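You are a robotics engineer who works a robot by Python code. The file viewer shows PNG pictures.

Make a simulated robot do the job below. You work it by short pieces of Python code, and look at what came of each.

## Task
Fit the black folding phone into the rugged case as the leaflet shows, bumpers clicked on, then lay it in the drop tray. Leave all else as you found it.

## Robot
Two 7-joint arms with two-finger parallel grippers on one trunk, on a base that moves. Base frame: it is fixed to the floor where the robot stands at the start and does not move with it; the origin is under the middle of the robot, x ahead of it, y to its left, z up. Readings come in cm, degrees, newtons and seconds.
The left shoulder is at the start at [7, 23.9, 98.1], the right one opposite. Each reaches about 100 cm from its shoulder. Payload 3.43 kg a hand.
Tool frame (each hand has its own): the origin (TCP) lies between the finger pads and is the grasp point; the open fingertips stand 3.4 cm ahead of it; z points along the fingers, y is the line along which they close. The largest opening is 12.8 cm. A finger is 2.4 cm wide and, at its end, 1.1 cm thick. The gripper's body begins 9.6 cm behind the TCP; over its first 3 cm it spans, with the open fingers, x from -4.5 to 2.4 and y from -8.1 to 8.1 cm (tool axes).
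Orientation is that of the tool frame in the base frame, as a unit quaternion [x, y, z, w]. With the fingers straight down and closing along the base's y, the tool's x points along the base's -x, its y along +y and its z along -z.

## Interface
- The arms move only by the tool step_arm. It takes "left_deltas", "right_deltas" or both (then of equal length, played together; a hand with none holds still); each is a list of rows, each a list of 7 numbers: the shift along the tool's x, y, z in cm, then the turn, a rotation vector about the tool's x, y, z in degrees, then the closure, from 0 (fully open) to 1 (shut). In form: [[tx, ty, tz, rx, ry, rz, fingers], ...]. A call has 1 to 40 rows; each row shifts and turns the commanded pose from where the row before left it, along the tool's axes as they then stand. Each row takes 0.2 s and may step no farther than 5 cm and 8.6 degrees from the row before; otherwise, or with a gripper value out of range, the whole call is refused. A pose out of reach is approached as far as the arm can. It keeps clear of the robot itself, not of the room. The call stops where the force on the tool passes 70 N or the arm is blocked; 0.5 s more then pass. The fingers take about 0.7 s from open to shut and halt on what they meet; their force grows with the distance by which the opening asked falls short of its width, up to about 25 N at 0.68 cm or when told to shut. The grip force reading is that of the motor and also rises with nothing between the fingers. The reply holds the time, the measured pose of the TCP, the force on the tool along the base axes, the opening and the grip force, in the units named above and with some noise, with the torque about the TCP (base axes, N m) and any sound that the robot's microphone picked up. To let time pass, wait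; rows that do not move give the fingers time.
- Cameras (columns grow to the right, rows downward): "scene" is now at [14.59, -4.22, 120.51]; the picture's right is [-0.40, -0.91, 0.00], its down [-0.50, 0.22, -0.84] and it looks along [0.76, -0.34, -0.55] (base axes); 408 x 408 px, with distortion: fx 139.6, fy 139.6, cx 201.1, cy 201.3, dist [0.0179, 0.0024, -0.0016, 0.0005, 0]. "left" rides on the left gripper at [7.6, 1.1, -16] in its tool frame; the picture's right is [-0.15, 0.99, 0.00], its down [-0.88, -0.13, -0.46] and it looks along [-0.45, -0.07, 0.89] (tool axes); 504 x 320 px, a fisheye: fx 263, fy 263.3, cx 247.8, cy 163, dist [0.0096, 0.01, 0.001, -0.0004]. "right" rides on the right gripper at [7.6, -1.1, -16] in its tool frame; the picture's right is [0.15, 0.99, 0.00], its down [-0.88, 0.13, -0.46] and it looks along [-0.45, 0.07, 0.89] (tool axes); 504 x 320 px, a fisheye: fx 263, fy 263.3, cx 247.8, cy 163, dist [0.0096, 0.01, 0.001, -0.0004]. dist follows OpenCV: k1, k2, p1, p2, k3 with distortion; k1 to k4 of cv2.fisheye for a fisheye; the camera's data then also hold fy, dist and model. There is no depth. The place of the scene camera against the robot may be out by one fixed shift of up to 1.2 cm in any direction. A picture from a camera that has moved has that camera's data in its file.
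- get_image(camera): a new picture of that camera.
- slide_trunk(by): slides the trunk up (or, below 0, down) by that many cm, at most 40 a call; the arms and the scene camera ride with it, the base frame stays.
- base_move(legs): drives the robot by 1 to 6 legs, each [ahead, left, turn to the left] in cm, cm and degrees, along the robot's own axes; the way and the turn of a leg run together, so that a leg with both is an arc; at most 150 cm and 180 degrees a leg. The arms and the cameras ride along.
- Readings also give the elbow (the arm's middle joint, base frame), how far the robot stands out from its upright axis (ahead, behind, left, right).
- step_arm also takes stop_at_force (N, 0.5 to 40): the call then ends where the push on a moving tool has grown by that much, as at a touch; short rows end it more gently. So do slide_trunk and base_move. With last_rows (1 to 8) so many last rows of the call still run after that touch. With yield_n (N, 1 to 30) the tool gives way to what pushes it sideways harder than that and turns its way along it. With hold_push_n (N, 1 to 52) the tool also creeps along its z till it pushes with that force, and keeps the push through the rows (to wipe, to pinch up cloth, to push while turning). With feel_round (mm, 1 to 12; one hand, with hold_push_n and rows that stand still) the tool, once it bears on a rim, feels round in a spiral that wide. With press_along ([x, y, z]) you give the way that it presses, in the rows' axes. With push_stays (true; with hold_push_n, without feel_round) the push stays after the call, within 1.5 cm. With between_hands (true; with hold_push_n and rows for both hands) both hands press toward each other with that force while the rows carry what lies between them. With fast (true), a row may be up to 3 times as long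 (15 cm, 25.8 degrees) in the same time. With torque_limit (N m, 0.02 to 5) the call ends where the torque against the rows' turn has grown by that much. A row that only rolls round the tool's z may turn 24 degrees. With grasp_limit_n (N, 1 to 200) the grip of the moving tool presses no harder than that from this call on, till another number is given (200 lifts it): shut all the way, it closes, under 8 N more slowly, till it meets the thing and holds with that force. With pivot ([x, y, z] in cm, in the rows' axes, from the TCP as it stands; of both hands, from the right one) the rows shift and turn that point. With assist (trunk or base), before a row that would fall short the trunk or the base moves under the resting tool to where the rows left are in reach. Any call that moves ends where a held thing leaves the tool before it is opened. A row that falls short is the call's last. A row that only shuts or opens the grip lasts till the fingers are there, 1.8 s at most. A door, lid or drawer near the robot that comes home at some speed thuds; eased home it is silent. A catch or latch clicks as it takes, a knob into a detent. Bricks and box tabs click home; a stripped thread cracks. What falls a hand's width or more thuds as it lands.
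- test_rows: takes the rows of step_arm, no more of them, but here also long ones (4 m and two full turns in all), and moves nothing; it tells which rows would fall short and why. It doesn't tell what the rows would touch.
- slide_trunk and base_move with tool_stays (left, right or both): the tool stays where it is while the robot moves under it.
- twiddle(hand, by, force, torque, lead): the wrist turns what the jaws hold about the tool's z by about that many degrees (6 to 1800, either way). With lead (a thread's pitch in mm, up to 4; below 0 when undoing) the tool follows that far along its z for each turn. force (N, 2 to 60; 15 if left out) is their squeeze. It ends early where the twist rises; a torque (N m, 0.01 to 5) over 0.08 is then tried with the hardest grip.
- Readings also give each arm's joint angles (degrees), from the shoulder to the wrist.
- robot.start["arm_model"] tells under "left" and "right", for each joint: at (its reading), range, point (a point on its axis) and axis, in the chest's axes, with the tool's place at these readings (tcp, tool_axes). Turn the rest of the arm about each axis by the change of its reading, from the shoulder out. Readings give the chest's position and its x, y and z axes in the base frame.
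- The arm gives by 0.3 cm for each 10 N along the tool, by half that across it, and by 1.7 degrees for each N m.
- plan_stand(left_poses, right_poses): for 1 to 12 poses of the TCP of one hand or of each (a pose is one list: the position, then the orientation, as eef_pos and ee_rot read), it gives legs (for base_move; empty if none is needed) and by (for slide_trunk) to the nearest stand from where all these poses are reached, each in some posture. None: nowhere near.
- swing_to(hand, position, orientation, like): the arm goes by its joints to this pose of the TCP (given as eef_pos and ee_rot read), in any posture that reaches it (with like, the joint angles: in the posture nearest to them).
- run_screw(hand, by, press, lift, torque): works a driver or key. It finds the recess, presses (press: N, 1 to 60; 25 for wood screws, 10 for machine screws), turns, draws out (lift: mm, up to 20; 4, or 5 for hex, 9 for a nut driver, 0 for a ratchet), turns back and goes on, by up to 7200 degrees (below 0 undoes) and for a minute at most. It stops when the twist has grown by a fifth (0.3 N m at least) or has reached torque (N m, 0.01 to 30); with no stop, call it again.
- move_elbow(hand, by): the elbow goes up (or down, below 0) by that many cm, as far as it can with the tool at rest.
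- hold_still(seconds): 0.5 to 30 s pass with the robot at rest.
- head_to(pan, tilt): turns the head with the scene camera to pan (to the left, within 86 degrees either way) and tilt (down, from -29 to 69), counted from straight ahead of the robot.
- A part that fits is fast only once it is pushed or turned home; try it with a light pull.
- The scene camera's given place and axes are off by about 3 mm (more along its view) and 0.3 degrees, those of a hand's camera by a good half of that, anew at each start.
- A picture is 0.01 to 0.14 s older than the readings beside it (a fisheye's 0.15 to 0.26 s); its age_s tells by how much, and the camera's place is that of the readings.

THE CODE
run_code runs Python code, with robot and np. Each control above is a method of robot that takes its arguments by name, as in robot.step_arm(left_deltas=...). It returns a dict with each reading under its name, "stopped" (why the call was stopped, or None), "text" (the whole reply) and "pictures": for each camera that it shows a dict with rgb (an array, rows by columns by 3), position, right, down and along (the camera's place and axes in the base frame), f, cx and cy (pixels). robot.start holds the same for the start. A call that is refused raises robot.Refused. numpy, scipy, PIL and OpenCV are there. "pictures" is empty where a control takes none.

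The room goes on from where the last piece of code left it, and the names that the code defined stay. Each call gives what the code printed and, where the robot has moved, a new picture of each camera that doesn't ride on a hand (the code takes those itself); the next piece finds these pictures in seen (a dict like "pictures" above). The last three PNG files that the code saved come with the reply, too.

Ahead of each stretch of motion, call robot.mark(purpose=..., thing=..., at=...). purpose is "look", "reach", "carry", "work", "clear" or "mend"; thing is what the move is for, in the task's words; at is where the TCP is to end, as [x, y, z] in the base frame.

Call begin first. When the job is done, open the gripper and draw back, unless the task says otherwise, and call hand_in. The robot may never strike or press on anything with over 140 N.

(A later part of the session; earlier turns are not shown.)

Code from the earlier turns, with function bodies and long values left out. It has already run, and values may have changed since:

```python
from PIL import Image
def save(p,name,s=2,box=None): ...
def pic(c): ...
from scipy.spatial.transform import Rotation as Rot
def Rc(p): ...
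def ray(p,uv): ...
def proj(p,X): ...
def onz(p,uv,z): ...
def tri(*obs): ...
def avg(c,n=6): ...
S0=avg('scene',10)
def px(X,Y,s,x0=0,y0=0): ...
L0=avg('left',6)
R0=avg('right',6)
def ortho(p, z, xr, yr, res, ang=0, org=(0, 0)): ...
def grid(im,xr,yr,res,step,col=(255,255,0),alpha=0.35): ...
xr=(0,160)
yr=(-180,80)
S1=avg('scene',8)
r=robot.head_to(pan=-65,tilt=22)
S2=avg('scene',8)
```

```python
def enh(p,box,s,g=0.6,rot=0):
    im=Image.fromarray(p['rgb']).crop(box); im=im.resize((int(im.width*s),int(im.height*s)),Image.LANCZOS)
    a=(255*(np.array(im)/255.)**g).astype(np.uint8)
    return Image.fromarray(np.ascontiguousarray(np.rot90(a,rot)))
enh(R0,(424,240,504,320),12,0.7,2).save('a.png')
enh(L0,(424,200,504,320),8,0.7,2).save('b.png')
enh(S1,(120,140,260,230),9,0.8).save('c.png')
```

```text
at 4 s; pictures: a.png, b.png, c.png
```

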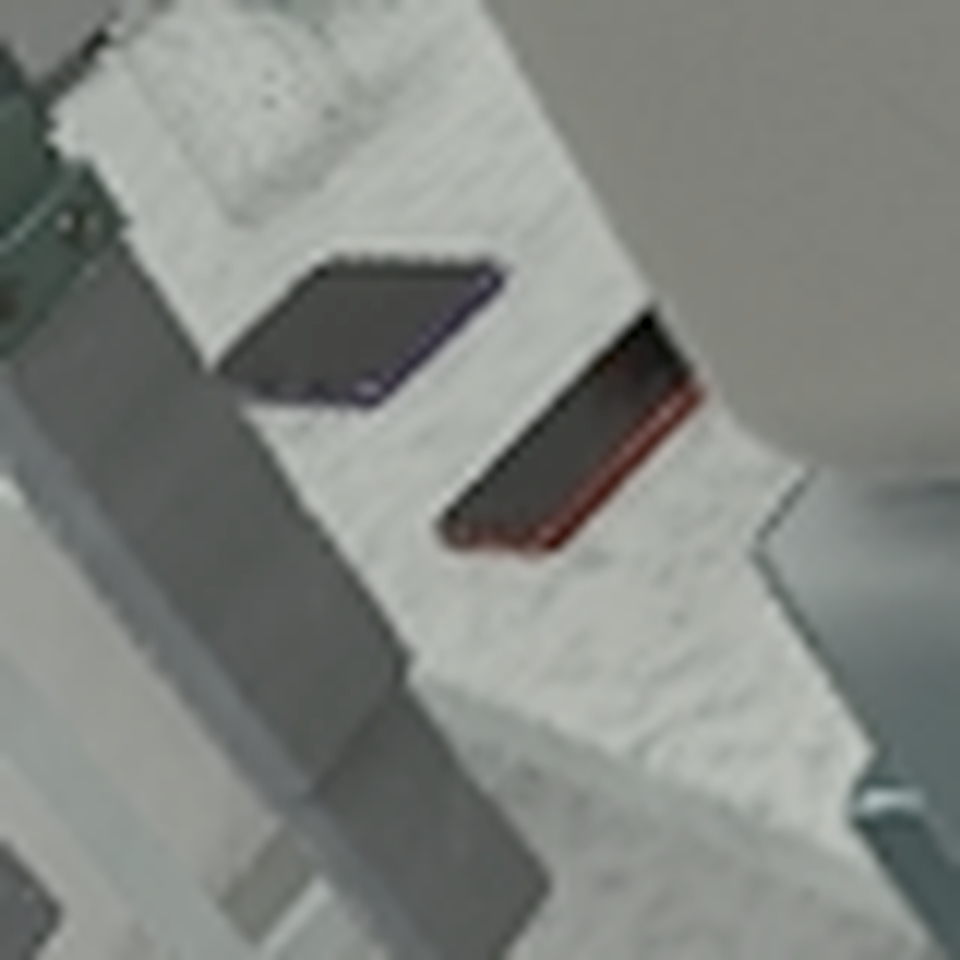

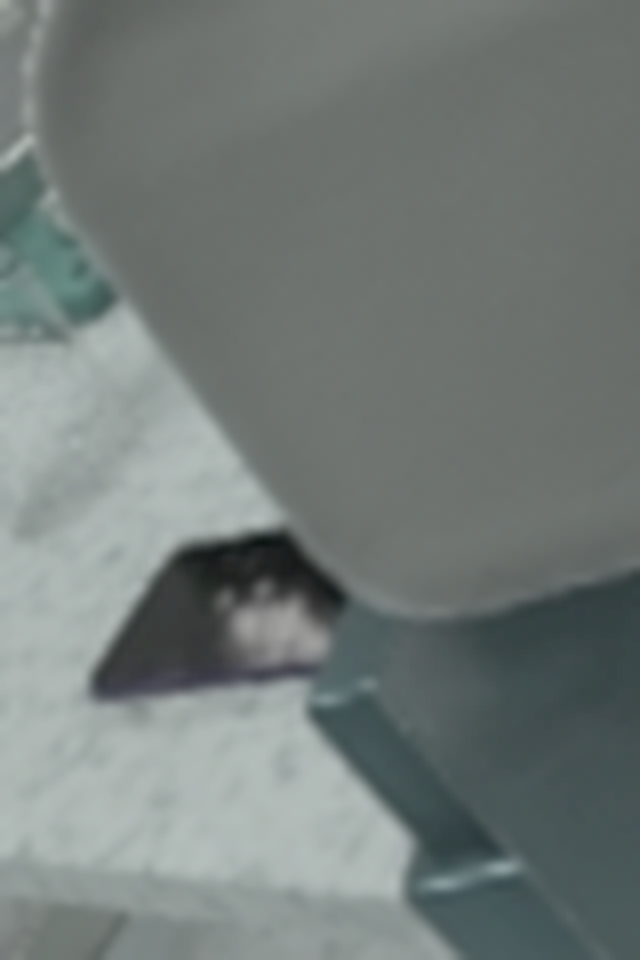

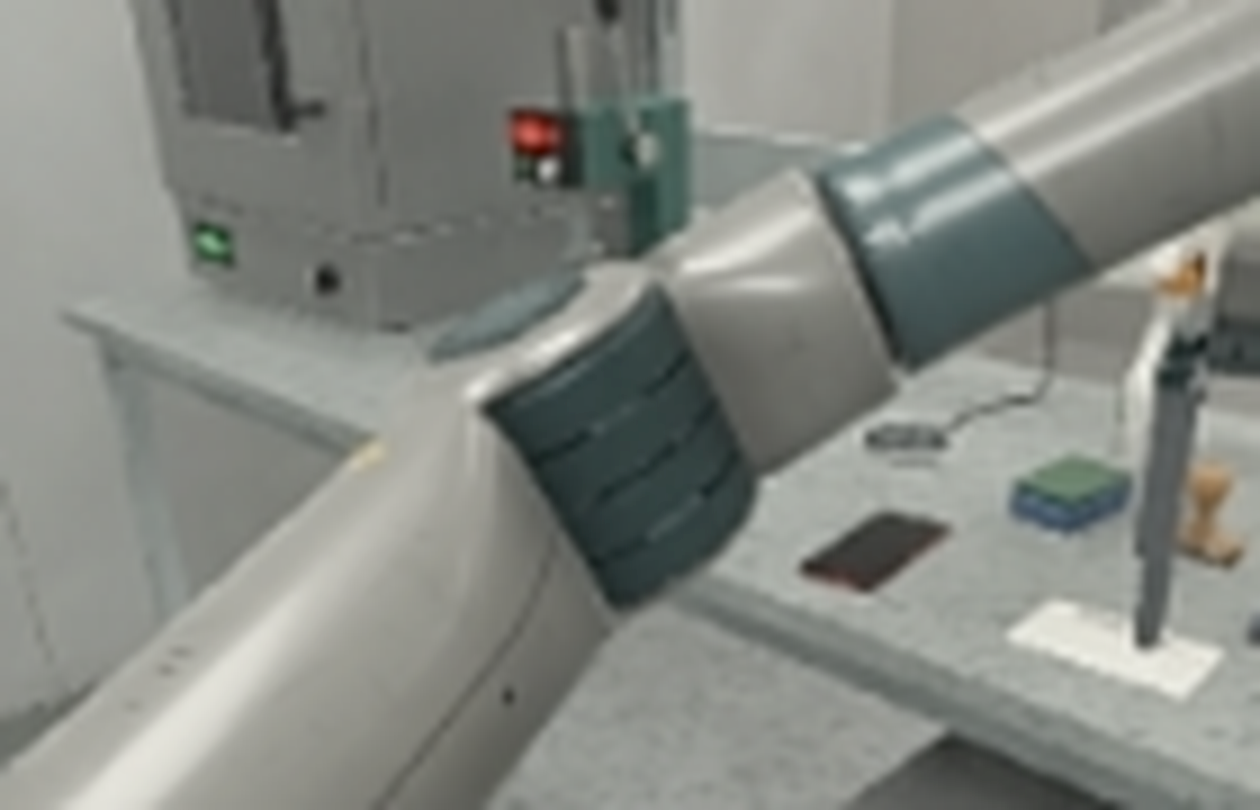

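```python
ANG=-16.5
def setang(a):
    global ANG,RB
    ANG=a;RB=Rot.from_euler('z',a,degrees=True).as_matrix()
setang(ANG)
def B(X): return np.array(X,float)@RB      # base -> bench
def W(U): return np.array(U,float)@RB.T    # bench -> base
X,e=tri((S0,px(546,787,3)),(L0,px(497,233,2.5)),(R0,px(780,326,2.5)),(S2,px(235,1090,3)),(S1,px(838,945,3)));print('yellow bottom',B(X),e)
X,e=tri((S0,px(568,630,3)),(L0,px(315,368,2.5)),(S2,px(168,855,3)),(S1,px(946,778,3)));print('post corner',B(X),e)
print('door foot',B(onz(S2,px(893,805,3),0)))
print('yellow2 bottom',B(onz(S2,px(913,745,3),20)))
print('right front corner',B(onz(S2,px(748,565,3),79)))
print('right back corner',B(onz(S2,px(560,553,3),79)))
for n,q in dict(lbl=(428,440),ltl=(423,128)).items(): print(n,B(onz(S0,px(*q,8,180,120),79.5)))
print('leaflet br',B(onz(S2,px(725,460,8,80,140),79.5)))
print('edge',B(onz(R0,px(0,137,2.5),79.5)),B(onz(R0,px(430,328,2.5),79.5)),B(onz(R0,px(850,515,2.5),79.5)))
AM=robot.start['arm_model']
def fk(hand,q,cp=None,ca=None):
    m=AM[hand];R=np.eye(3);t=np.zeros(3);pts=[];axs=[]
    for i in range(7):
        p=np.array(m['point'][i]);a=np.array(m['axis'][i]);a=a/np.linalg.norm(a)
        pts.append(R@p+t);axs.append(R@a)
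        Ri=Rot.from_rotvec(a*np.radians(q[i]-m['at'][i])).as_matrix()
        t=t+R@(p-Ri@p);R=R@Ri
    T=R@np.array(m['tcp'])+t;A=R@np.array(m['tool_axes']).T
    pts=np.array(pts);axs=np.array(axs)
    if cp is not None:
        C=np.array(ca).T;pts=pts@C.T+cp;T=C@T+cp;A=C@A;axs=axs@C.T
    return T,A,pts,axs
st=r
print(fk('left',st['left_joint angles'],np.array(st['chest position']),st['chest axes'])[:3])
r=robot.get_image(camera='scene');print(r.keys())
```

```text
yellow bottom [76.8   5.54 28.31] [array([1.3, 0.1]), array([1. , 1.3]), array([1.7, 0.7]), array([ 0.5, -0.3]), array([-0.1,  0.2])]
post corner [76.21  0.4  75.18] [array([-2.7,  0.4]), array([ 1.4, -0.8]), array([ 2. , -2.4]), array([3.2, 1.7])]
door foot [  10.23 -159.33   -0.  ]
yellow2 bottom [  10.24 -169.75   20.  ]
right front corner [  70.41 -150.3    79.  ]
right back corner [ 133.19 -116.17   79.  ]
lbl [110.44 -36.36  79.5 ]
ltl [288.72 -93.17  79.5 ]
leaflet br [109.39 -74.95  79.5 ]
edge [ 74.49 -75.83  79.5 ] [ 75.55 -35.62  79.5 ] [76.56 -1.97 79.5 ]
(array([66.89,  1.13, 98.98]), array([[-1., -0.,  0.],
       [-0.,  1.,  0.],
       [-0.,  0., -1.]]), array([[  6.96,  16.33,  98.14],
       [  6.96,  23.94,  98.13],
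       [ 19.46,  25.38, 100.75],
       [ 48.72,  25.7 , 108.08],
       [ 56.43,  18.96, 112.75],
       [ 66.85,   1.11, 122.58],
       [ 66.86,   1.12, 117.08]]))
dict_keys(['stopped', 'text', 'taken', 'pictures'])
at 4 s; pictures: none, as the robot has not moved
```

```python
setang(-18.1)
from scipy.spatial.transform import Slerp
ST=dict(st)
def upd(r):
    for k,v in r.items():
        if k not in('pictures',): ST[k]=v
    return r
def pose(h): return np.array(ST[h+'_eef_pos'],float),Rot.from_quat(ST[h+'_ee_rot']).as_matrix()
RD=np.diag([-1.,1,-1])
def ori(yaw=0,pitch=0,roll=0,frame=None):
    # pitch>0: fingers lean ahead; roll>0: fingers lean left; yaw about up; in bench frame
    F=RB if frame is None else frame
    return F@Rot.from_euler('z',yaw,degrees=True).as_matrix()@Rot.from_euler('x',roll,degrees=True).as_matrix()@Rot.from_euler('y',-pitch,degrees=True).as_matrix()@RD
def gap2c(g): return float(np.clip(1-g/12.8,0,1))
GR={'left':0.,'right':0.}
def dense(p0,R0_,g0,wps,blend):
    Ps=[p0]+[np.array(w[0],float) for w in wps];Rs=[R0_]+[w[1] for w in wps];Gs=[g0]
    for w in wps: Gs.append(w[2] if len(w)>2 and w[2] is not None else Gs[-1])
    n=len(Ps)-1;ts=np.linspace(0,n,200*n+1);Ps=np.array(Ps)
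    P=np.stack([np.interp(ts,np.arange(n+1),Ps[:,i]) for i in range(3)],1)
    for k in range(1,n):
        bl=blend[k-1] if hasattr(blend,'__len__') else blend
        la=np.linalg.norm(Ps[k]-Ps[k-1]);lb=np.linalg.norm(Ps[k+1]-Ps[k])
        if min(la,lb)<1e-3 or bl<=0: continue
        fa=min(bl/la,0.5);fb=min(bl/lb,0.5)
        A=Ps[k]+(Ps[k-1]-Ps[k])*fa;C=Ps[k]+(Ps[k+1]-Ps[k])*fb
        m=(ts>=k-fa)&(ts<=k+fb);s=np.interp(ts[m],[k-fa,k,k+fb],[0,.5,1])[:,None]
        P[m]=(1-s)**2*A+2*s*(1-s)*Ps[k]+s**2*C
    sl=Slerp(np.arange(n+1),Rot.from_matrix(np.array(Rs)))
    return ts,P,sl,np.interp(ts,np.arange(n+1),Gs)
def plan(h,wps,v=3.5,w=7.,blend=3.,n=None,start=None,ramp=2.5):
    p0,R0_=start if start is not None else pose(h)
    ts,P,sl,G=dense(p0,R0_,GR[h],wps,blend);Rs=sl(ts)
    dl=np.linalg.norm(np.diff(P,axis=0),axis=1)/v;da=np.degrees((Rs[:-1].inv()*Rs[1:]).magnitude())/w
    c=np.r_[0,np.cumsum(np.maximum(np.maximum(dl,da),np.abs(np.diff(G))/0.3)+1e-9)]
    need=int(np.ceil(c[-1]+ramp)) if c[-1]>ramp else max(1,int(np.ceil(2*np.sqrt(c[-1]*ramp))))
    n=max(n or 0,need)
    tt=np.linspace(0,n,50*n+1);sp=np.minimum(1,np.minimum(tt,n-tt)/max(ramp,1e-6))+1e-9;s=np.r_[0,np.cumsum((sp[1:]+sp[:-1])/2)];s=s[::50]/s[-1]*c[-1]
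    tq=np.clip(np.interp(s,c,ts),0,ts[-1])
    Pq=np.stack([np.interp(tq,ts,P[:,i]) for i in range(3)],1);Rq=sl(tq);Gq=np.interp(tq,ts,G)
    rows=[]
    for i in range(n):
        rows.append([float(x) for x in np.r_[Rq[i].inv().apply(Pq[i+1]-Pq[i]),np.degrees((Rq[i].inv()*Rq[i+1]).as_rotvec()),np.clip(Gq[i+1],0,1)]])
    return rows
def eul(R):
    M=RB.T@R@RD.T; a=Rot.from_matrix(M).as_euler('ZXY',degrees=True); return np.array([a[0],-a[2],a[1]])
def show(hs=('left','right')):
    print('t',ST['clock'],'stopped:',ST['stopped'])
    for h in hs:
        p,R=pose(h)
        print(h,'bench',B(p),'ypr',eul(R),'F',B(ST[h+'_ft_force']),'T',B(ST[h+'_torque']),'gap',ST[h+'_finger_gap'],'grip',ST[h+'_grip_force'],'elbow',B(ST[h+'_elbow']),'q',ST[h+'_joint angles'])
    known=('clock','left_e','right_e','left_f','right_f','left_t','right_t','left_g','right_g','left_j','right_j','trunk travel','robot x','stands out','chest','head pan')
    for l in ST['text'].split('\n'):
        if not l.startswith(known) or 'mean' in l: print('  >',l)
def step(h,rows,**kw):
    r=upd(robot.step_arm(**{h+'_deltas':rows},**kw));GR[h]=rows[-1][6];show((h,));return r
def go(h,wps,v=3.5,w=7.,blend=3.,ramp=2.5,**kw):
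    return step(h,plan(h,wps,v,w,blend,ramp=ramp),**kw)
def plan2(wl,wr,v=3.5,w=7.,blend=3.):
    n=max(len(plan('left',wl,v,w,blend)),len(plan('right',wr,v,w,blend)))
    return plan('left',wl,v,w,blend,n),plan('right',wr,v,w,blend,n)
def go2(wl,wr,v=3.5,w=7.,blend=3.,**kw):
    a,b=plan2(wl,wr,v,w,blend)
    r=upd(robot.step_arm(left_deltas=a,right_deltas=b,**kw));GR['left']=a[-1][6];GR['right']=b[-1][6];show();return r
def mark(p,t,U): robot.mark(purpose=p,thing=t,at=[float(x) for x in W(U)])
d=ray(S2,px(820,130,3));o=B(S2['position']);d=B(d);print('top corner',o+d*((-153-o[1])/d[1]))
mark('reach','rugged case',B(pose('left')[0]))
upd(robot.slide_trunk(by=25,tool_stays='both'));show()
I3=np.eye(3)
a,b=plan2([([48,19,102],ori(0,15,0,I3))],[([50,-24,106],ori(0,35,0,I3))])
print(len(a),robot.test_rows(left_deltas=a,right_deltas=b)['text'])
```

```text
top corner [  74.51 -153.    193.99]
t 8.0 stopped: None
left bench [63.64 21.82 98.6 ] ypr [18.21 -0.11  0.11] F [ 0.16 -0.16 -0.8 ] T [-0.   -0.02  0.01] gap 12.8 grip 0.0 elbow [ 37.51  43.55 117.52] q [82.1, 11.8, -77.0, 77.4, 79.7, -99.2, 63.9]
right bench [ 65.25 -25.35 102.53] ypr [18.1   0.    0.11] F [0.   0.32 0.8 ] T [ 0.    0.   -0.01] gap 12.81 grip 0.0 elbow [ 43.61 -51.68 126.33] q [102.4, 68.6, -100.2, 107.8, -85.3, 89.9, -141.2]
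11 right hand would fall short: row 10, 11 (row 10: joint 4 at its end (1 is at the shoulder); short by 1.6 cm and 3.0 degrees; the last pose is in reach with the trunk moved by -10.0 cm; with assist the robot looks for a place from which the rows are in reach)
at 8 s; pictures: scene
```

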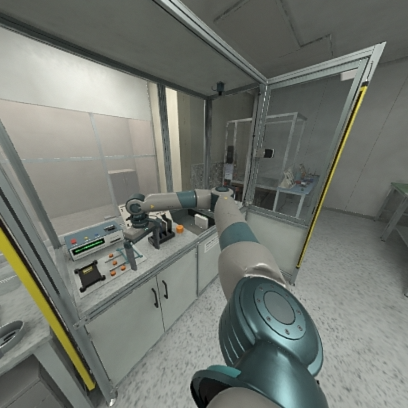

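```python
S3=avg('scene',8)
enh(S3,(60,160,260,290),6,0.8).save('a.png')
```

```text
at 8 s; pictures: a.png
```

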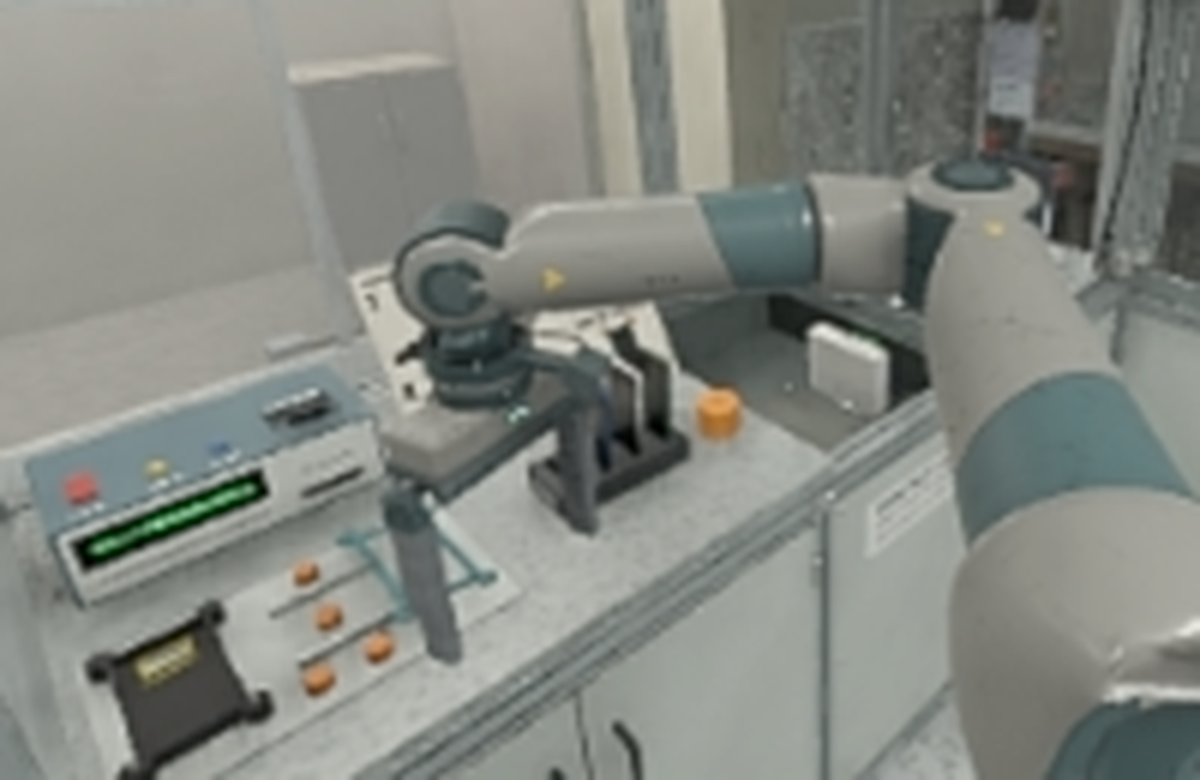

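```python
wl=[([50,19,102],ori(0,15,0,I3))];wr=[([57,-14,108],ori(0,38,0,I3))]
a,b=plan2(wl,wr)
t=robot.test_rows(left_deltas=a,right_deltas=b);print(t)
```

```text
{'stopped': None, 'text': 'every row is in reach', 'every row is in reach': '', 'pictures': {}}
at 8 s; pictures: scene
```

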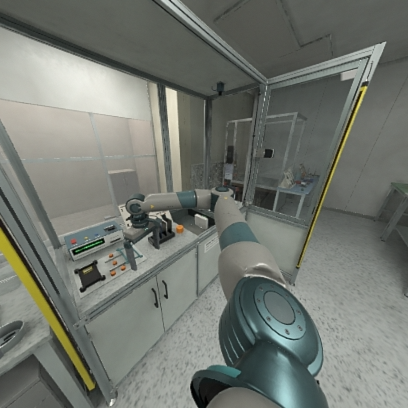

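```python
mark('reach','rugged case',[82,-19,102])
go2(wl,wr)
if ST['stopped'] is None:
    upd(robot.base_move(legs=[[2.3,-36.9,-18.2],[23,-2,0]]));show();print(ST['robot x, y, heading'],B(ST['chest position']))
    upd(robot.head_to(pan=-12,tilt=45))
    S4=avg('scene',8);L1=avg('left');R1=avg('right')
    save(S4,'a.png',3);enh(L1,(0,0,504,320),2.5,0.8,2).save('b.png');enh(R1,(0,0,504,320),2.5,0.8,2).save('c.png')
```

```text
t 11.5 stopped: None
left bench [ 41.67  33.59 101.93] ypr [18.08 15.17 -0.11] F [ 0.22 -0.35  0.8 ] T [-0.03 -0.03 -0.02] gap 12.8 grip 0.0 elbow [ 21.32  61.68 118.06] q [78.7, 44.7, -72.3, 134.2, 75.3, -101.5, 85.1]
right bench [ 58.29   4.67 108.22] ypr [18.13 37.92 -0.25] F [ 0.19 -0.57  0.3 ] T [ 0.01 -0.01 -0.01] gap 12.81 grip 0.1 elbow [ 55.02 -31.98 130.36] q [102.1, 37.2, -96.7, 134.5, -120.4, 89.1, -81.4]
  > left joints allow a turn about the tool's z of: [260.0, -90.0]
  > right joints allow a turn about the tool's z of: [270.0, -120.0]
t 19.8 stopped: stopped in leg 2: the robot was blocked (the scanner: something stands in an arm's way); the commanded pose is now the measured one
left bench [ 78.52 -18.86 102.09] ypr [-0.27 15.16 -0.23] F [ 0.07  0.44 -0.4 ] T [-0.01  0.02  0.03] gap 12.8 grip 0.0 elbow [ 67.72  13.91 117.58] q [78.7, 44.7, -72.2, 134.3, 75.5, -101.5, 85.1]
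right bench [ 85.14 -51.66 108.21] ypr [-0.09 37.96 -0.19] F [ 1.14  0.06 -0.1 ] T [ 0.    0.   -0.01] gap 12.81 grip 0.0 elbow [ 70.28 -85.25 130.31] q [102.1, 37.2, -96.7, 134.5, -120.4, 89.2, -81.4]
  > stops so far: 1
  > stopped in leg 2: the robot was blocked (the scanner: something stands in an arm's way); the commanded pose is now the measured one
[15.43, -44.38, -18.4] [ 29.04 -37.66 123.05]
at 21 s; pictures: scene, a.png, b.png, c.png
```

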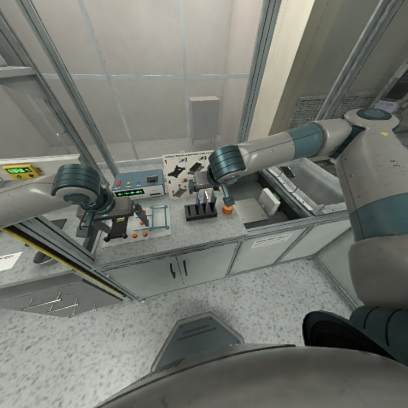

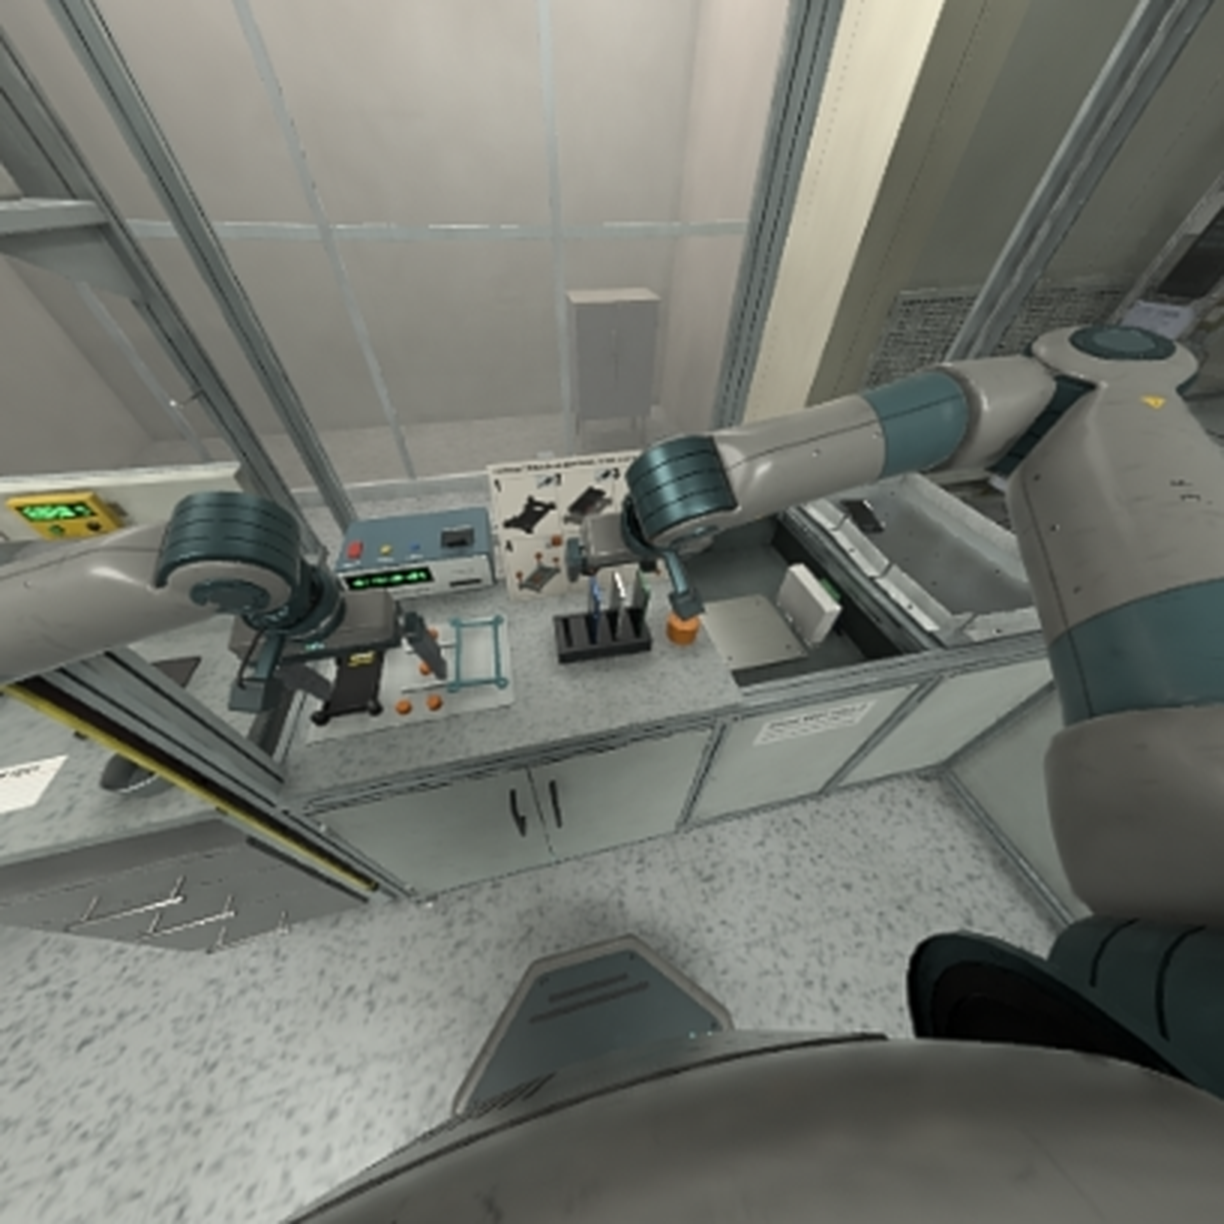

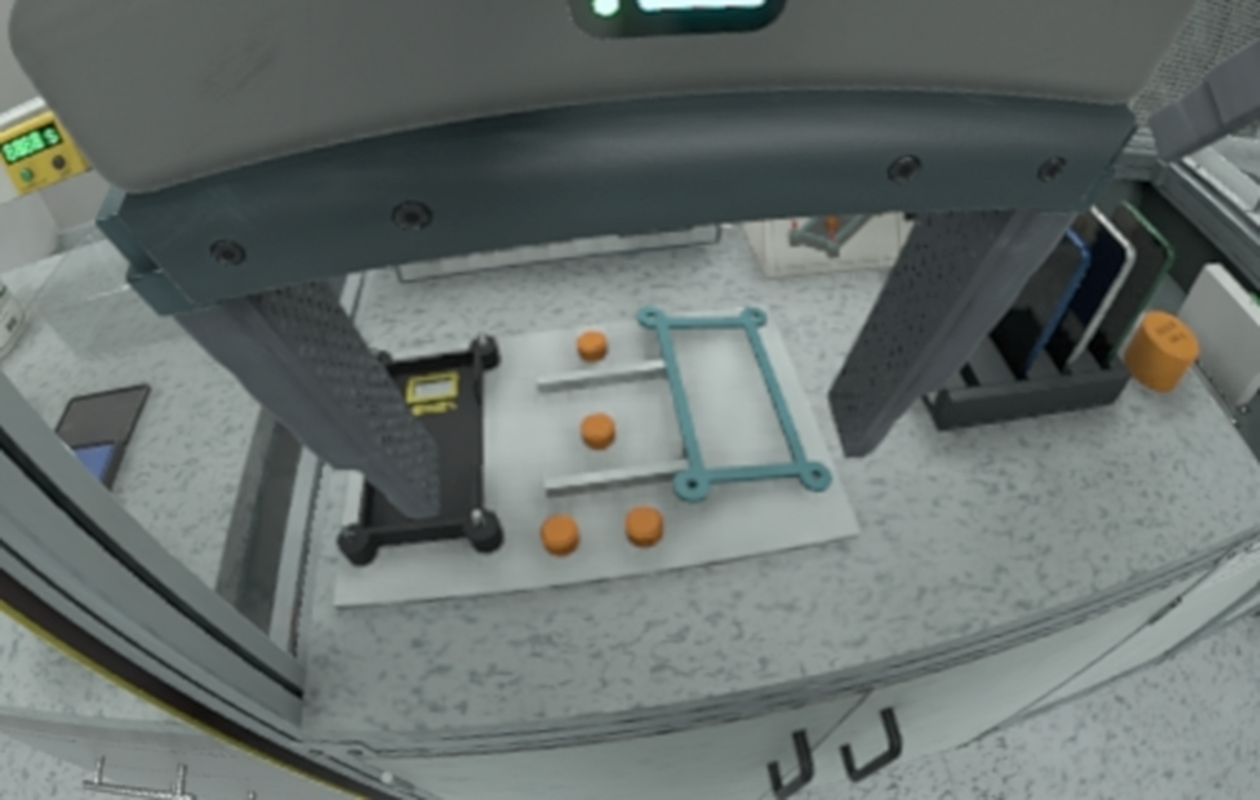

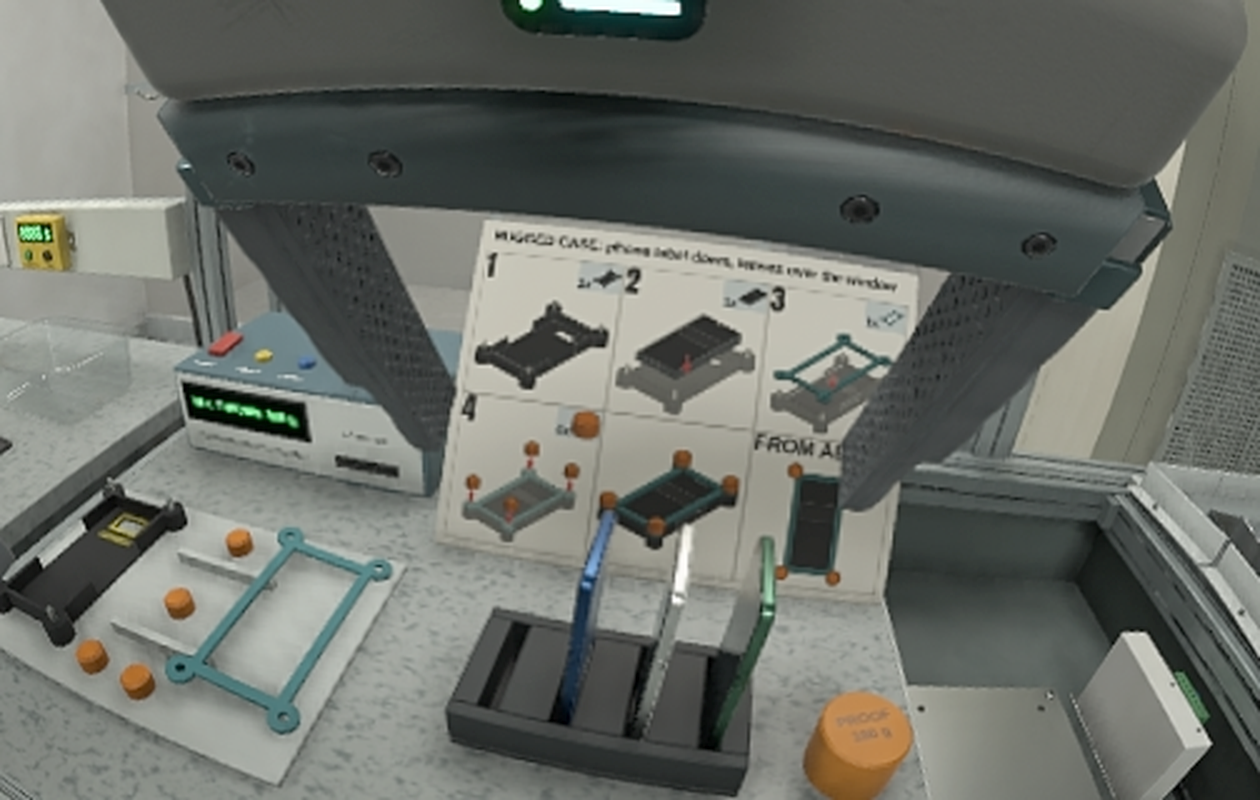

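```python
enh(S4,(220,140,370,240),8,0.9).save('a.png')
enh(R1,(125,70,335,240),6,0.8,2).save('b.png')
enh(R1,(0,0,140,150),7,0.8,2).save('c.png')
```

```text
at 21 s; pictures: a.png, b.png, c.png
```

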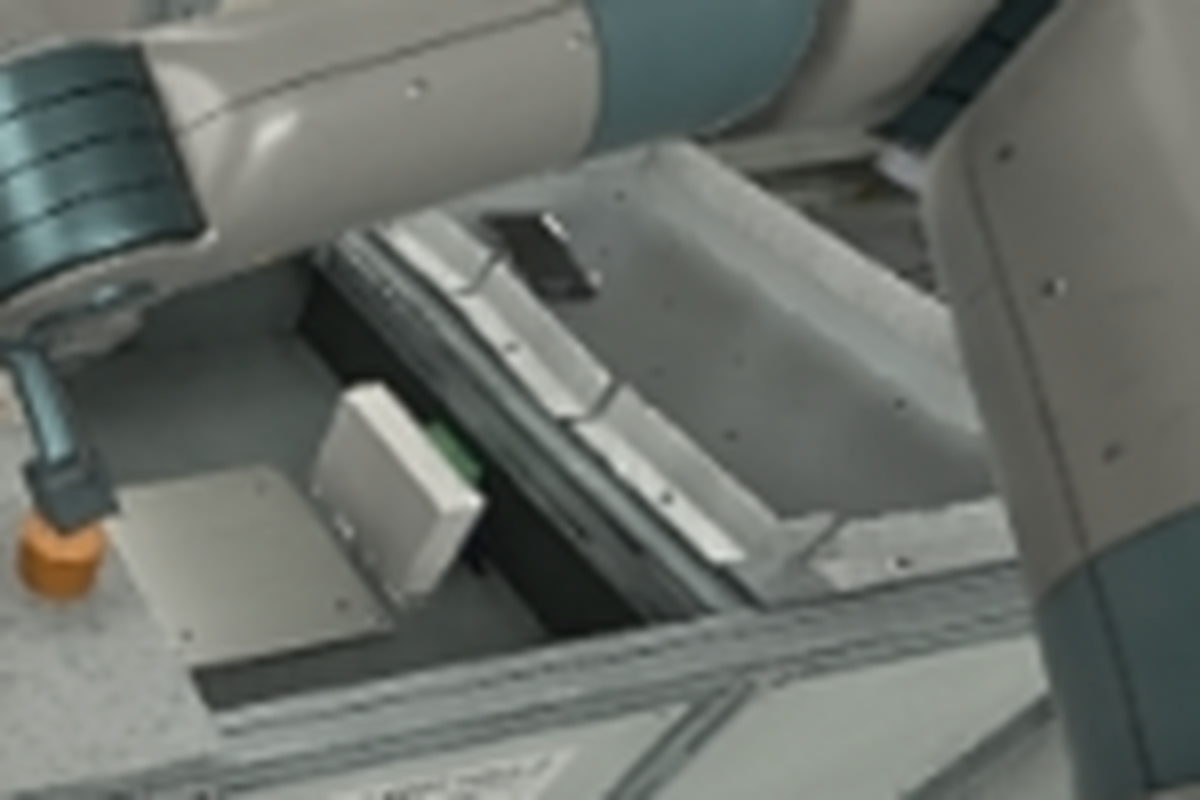

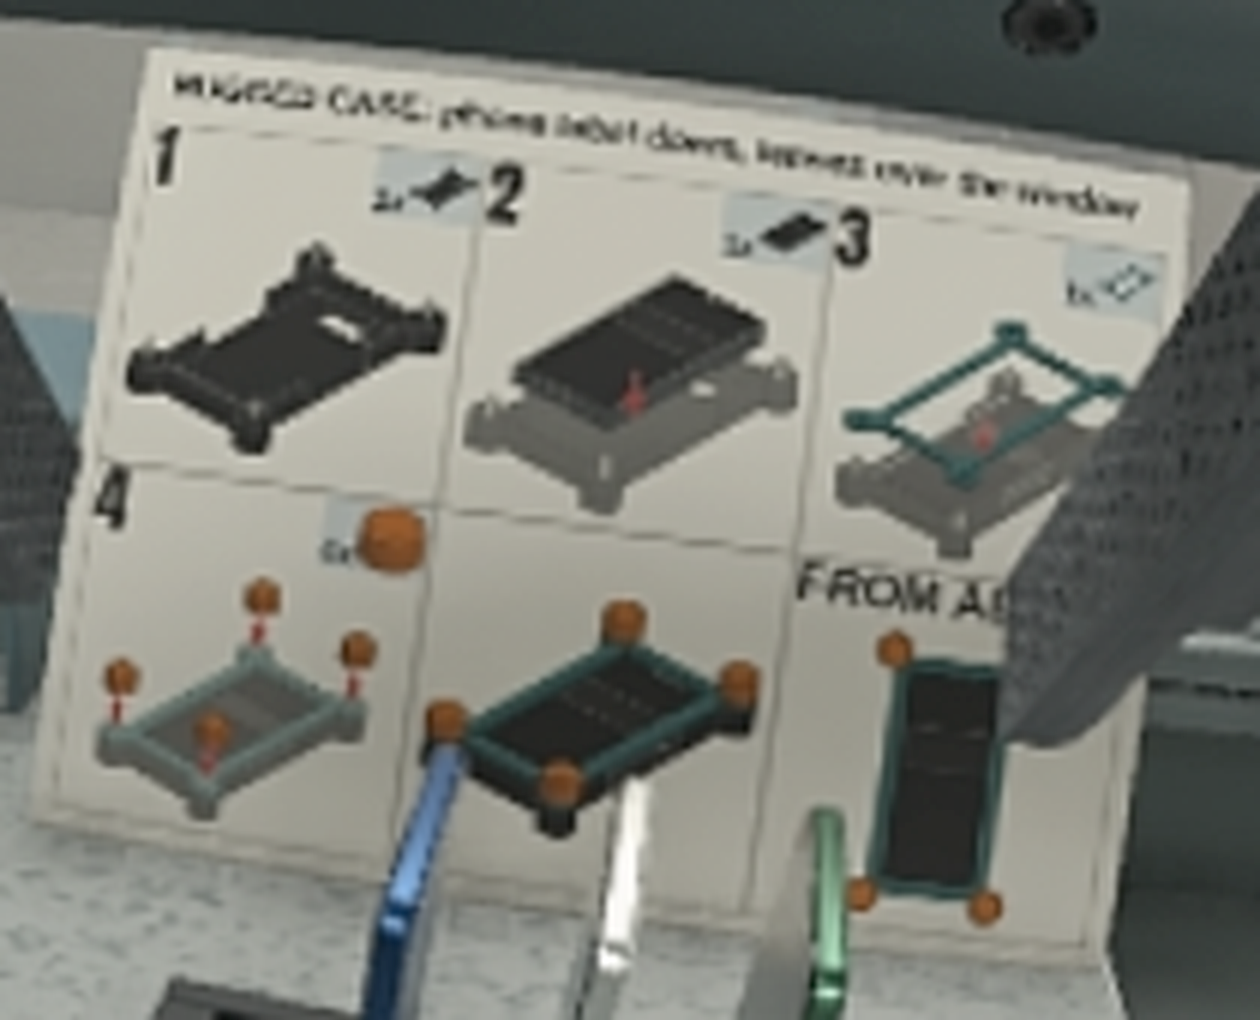

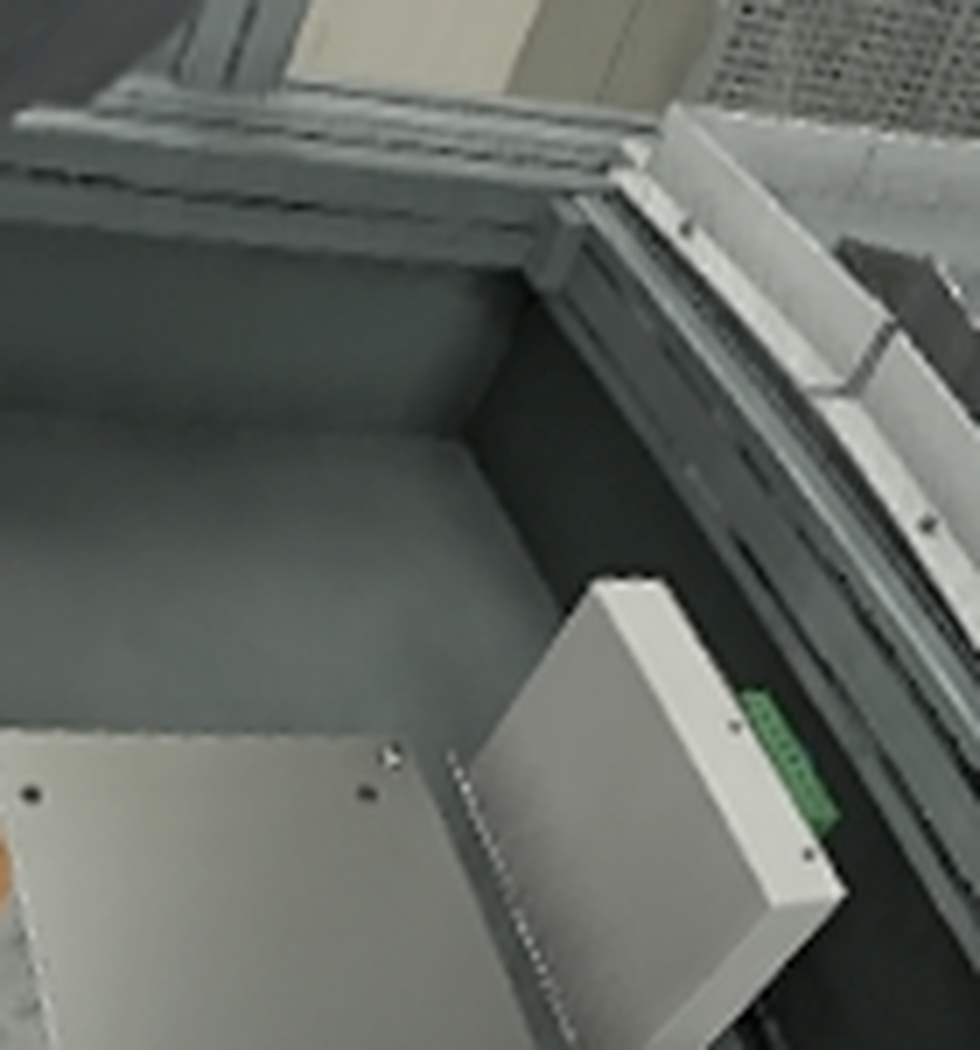

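```python
def pr(X,Y,s,box): return (box[2]-X/s-0.5,box[3]-Y/s-0.5)   # from a 180-turned crop
def T(name,*obs):
    X,e=tri(*obs);print(name,B(X),[list(x) for x in np.array(e).tolist()]);return B(X)
bx=(0,0,140,150);FB=(0,0,504,320)
T('phone far-left',(S4,px(481,216,8,220,140)),(R1,pr(842,238,7,bx)))
T('phone far-right',(S4,px(546,211,8,220,140)),(R1,pr(932,259,7,bx)))
T('gusset top',(S4,px(503,252,8,220,140)),(R1,pr(895,322,7,bx)))
T('box top',(S4,px(350,390,8,220,140)),(R1,pr(595,582,7,bx)))
T('box top2',(S4,px(486,498,8,220,140)),(R1,pr(846,890,7,bx)))
for n,l,r_ in [('ear fl',(692,484),(180,667)),('ear fr',(816,474),(283,716)),('ear bl',(651,316),(290,538)),('ear br',(753,315),(379,568)),('b1',(560,535),(92,656)),('b2',(644,526),(137,681)),('b3',(598,431),(179,603)),('b4',(592,346),(239,543)),('mat fr',(858,533),(277,783)),('rail1',(547,484),(113,621)),('rail2',(538,381),(180,551)),('pin fr',(478,514),(50,607)),('pin br',(484,338),(172,499))]:
    T(n,(L1,pr(*l,2.5,FB)),(R1,pr(*r_,2.5,FB)))
def omap(p,z,ur,vr,res,stp,name,g=0.8,alpha=0.3):
    im=ortho(p,z,ur,vr,res,ANG);im=(255*(im/255.)**g).astype(np.uint8)
    Image.fromarray(grid(im,ur,vr,res,stp,alpha=alpha)).save(name)
omap(S4,80,(60,160),(-170,20),0.15,10,'a.png')
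enh(L1,(160,70,380,210),6,0.7,2).save('b.png')
enh(R1,(334,0,504,140),7,0.7,2).save('c.png')
```

```text
phone far-left [ 125.55 -121.1    83.98] [[-0.2, -0.3], [-0.4, -0.9]]
phone far-right [ 126.76 -129.82   82.64] [[-0.2, -0.3], [-0.3, -0.7]]
gusset top [ 119.13 -119.22   84.04] [[-0.1, -0.2], [-0.2, -0.5]]
box top [ 112.96 -103.06   75.24] [[-0.1, -0.4], [-0.1, -1.1]]
box top2 [  98.21 -108.01   74.21] [[0.0, -0.4], [0.3, -1.1]]
ear fl [ 89.11 -22.89  82.3 ] [[0.2, 0.9], [0.2, -0.8]]
ear fr [ 89.13 -31.13  81.12] [[0.2, 0.9], [0.2, -0.9]]
ear bl [104.78 -22.88  82.08] [[0.0, 0.1], [0.0, -0.1]]
ear br [104.89 -31.13  80.96] [[0.1, 0.6], [0.1, -0.6]]
b1 [ 87.51 -14.53  81.15] [[0.2, 0.8], [0.2, -0.7]]
b2 [ 87.29 -19.63  81.21] [[0.2, 0.7], [0.2, -0.6]]
b3 [ 95.13 -17.68  81.16] [[0.1, 0.7], [0.1, -0.6]]
b4 [103.39 -18.09  81.14] [[0.1, 0.4], [0.1, -0.4]]
mat fr [ 84.78 -32.74  80.35] [[0.3, 1.1], [0.3, -1.1]]
rail1 [ 90.97 -14.03  81.58] [[0.0, 0.2], [0.1, -0.2]]
rail2 [100.15 -13.86  81.46] [[0.1, 0.4], [0.1, -0.3]]
pin fr [88.31 -9.98 83.46] [[0.2, 1.2], [0.3, -0.9]]
pin br [104.06 -10.09  83.07] [[0.2, 1.4], [0.2, -1.1]]
at 21 s; pictures: a.png, b.png, c.png
```

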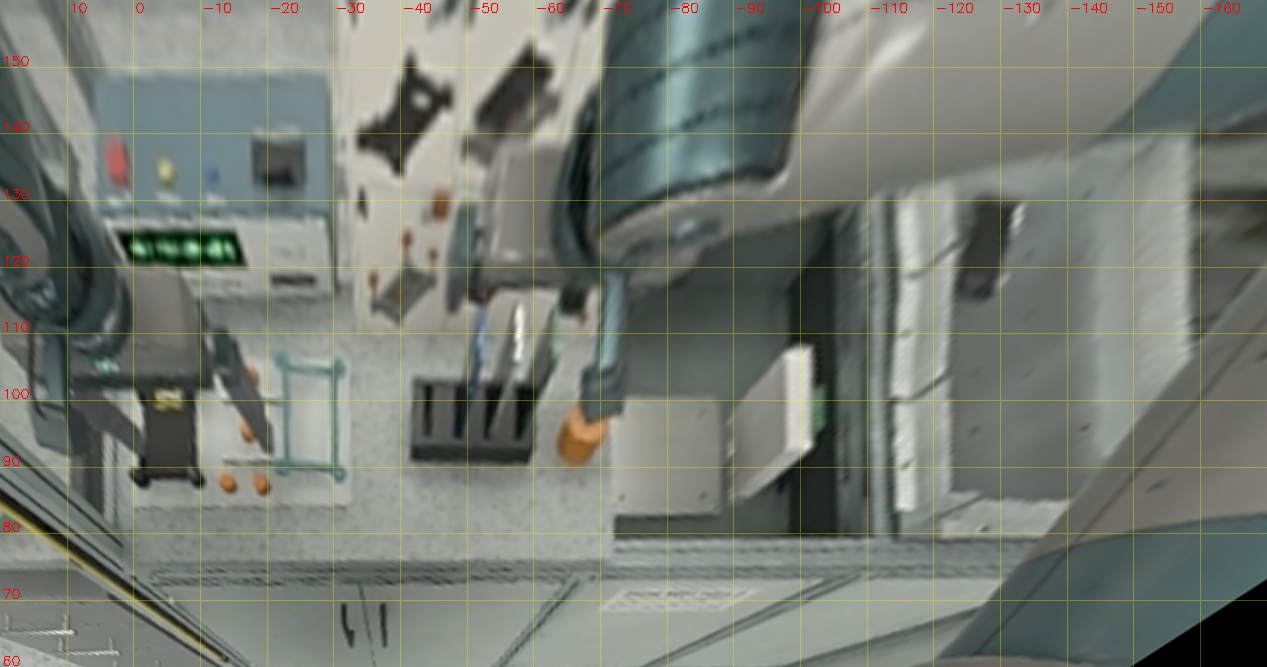

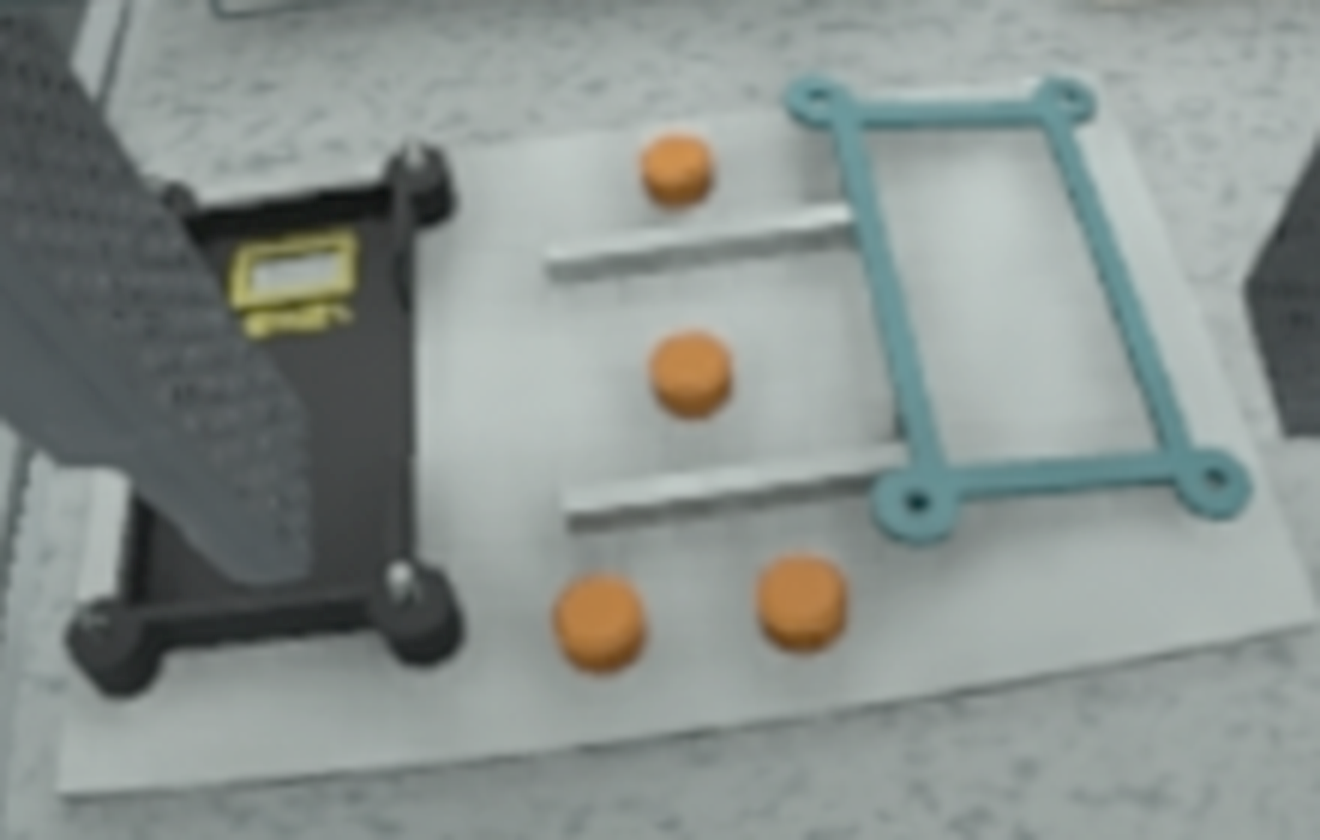

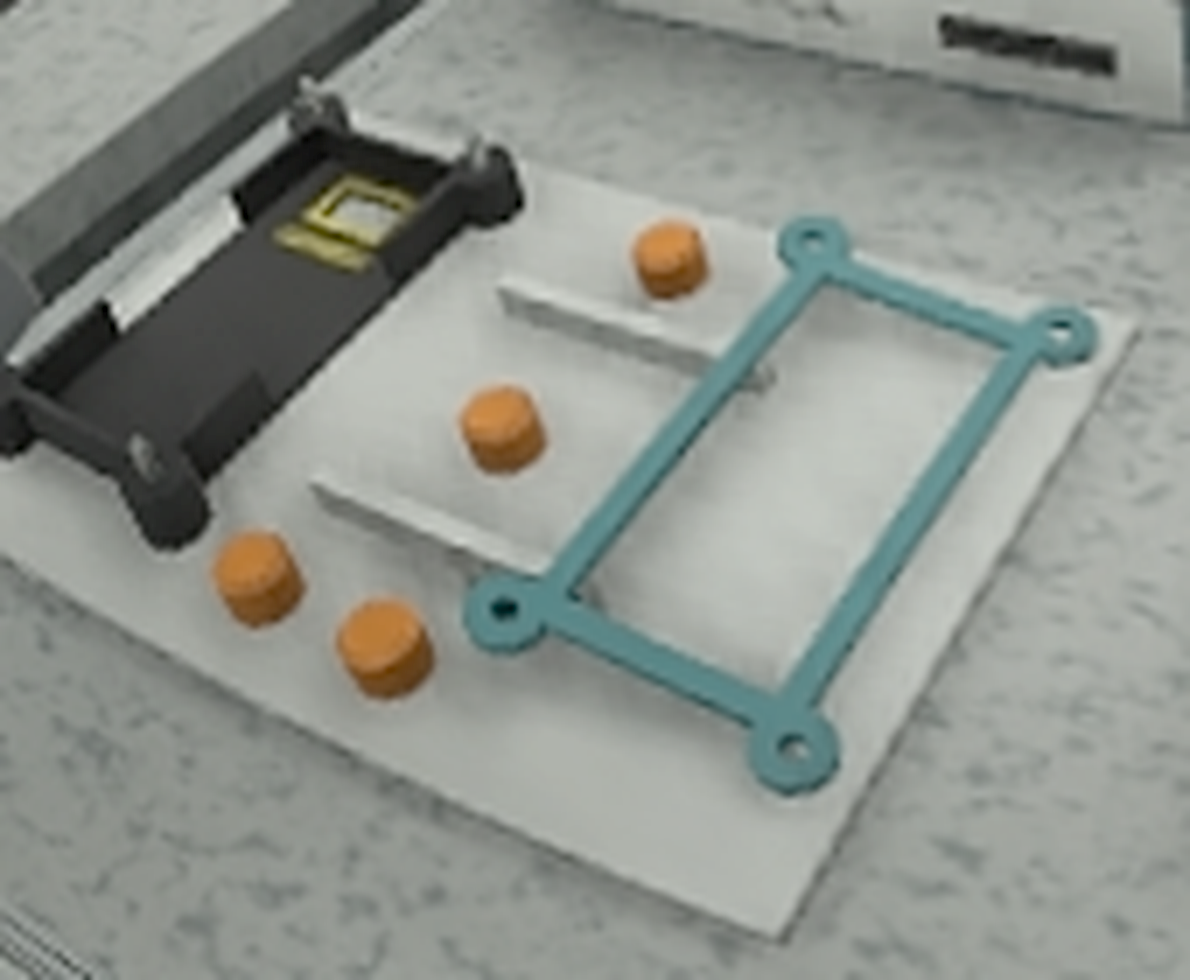

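```python
enh(L1,(344,0,504,280),4,0.9,2).save('a.png')
enh(S4,(0,0,140,300),4,0.9).save('b.png')
enh(S2,(0,60,100,320),5,0.9).save('c.png')
for q in [(302,695),(302,722),(295,640),(330,470),(362,290),(272,620),(300,460),(345,290),(215,580),(262,410)]:
    print(q,B(onz(L1,pr(*q,2.5,FB),80.)))
```

```text
(302, 695) [78.75  2.08 80.  ]
(302, 722) [77.05  1.94 80.  ]
(295, 640) [82.38  2.94 80.  ]
(330, 470) [95.48  2.11 80.  ]
(362, 290) [116.43   2.79  80.  ]
(272, 620) [83.84  4.86 80.  ]
(300, 460) [96.76  4.86 80.  ]
(345, 290) [116.91   4.65  80.  ]
(215, 580) [87.03 10.14 80.  ]
(262, 410) [102.54   9.71  80.  ]
at 21 s; pictures: a.png, b.png, c.png
```

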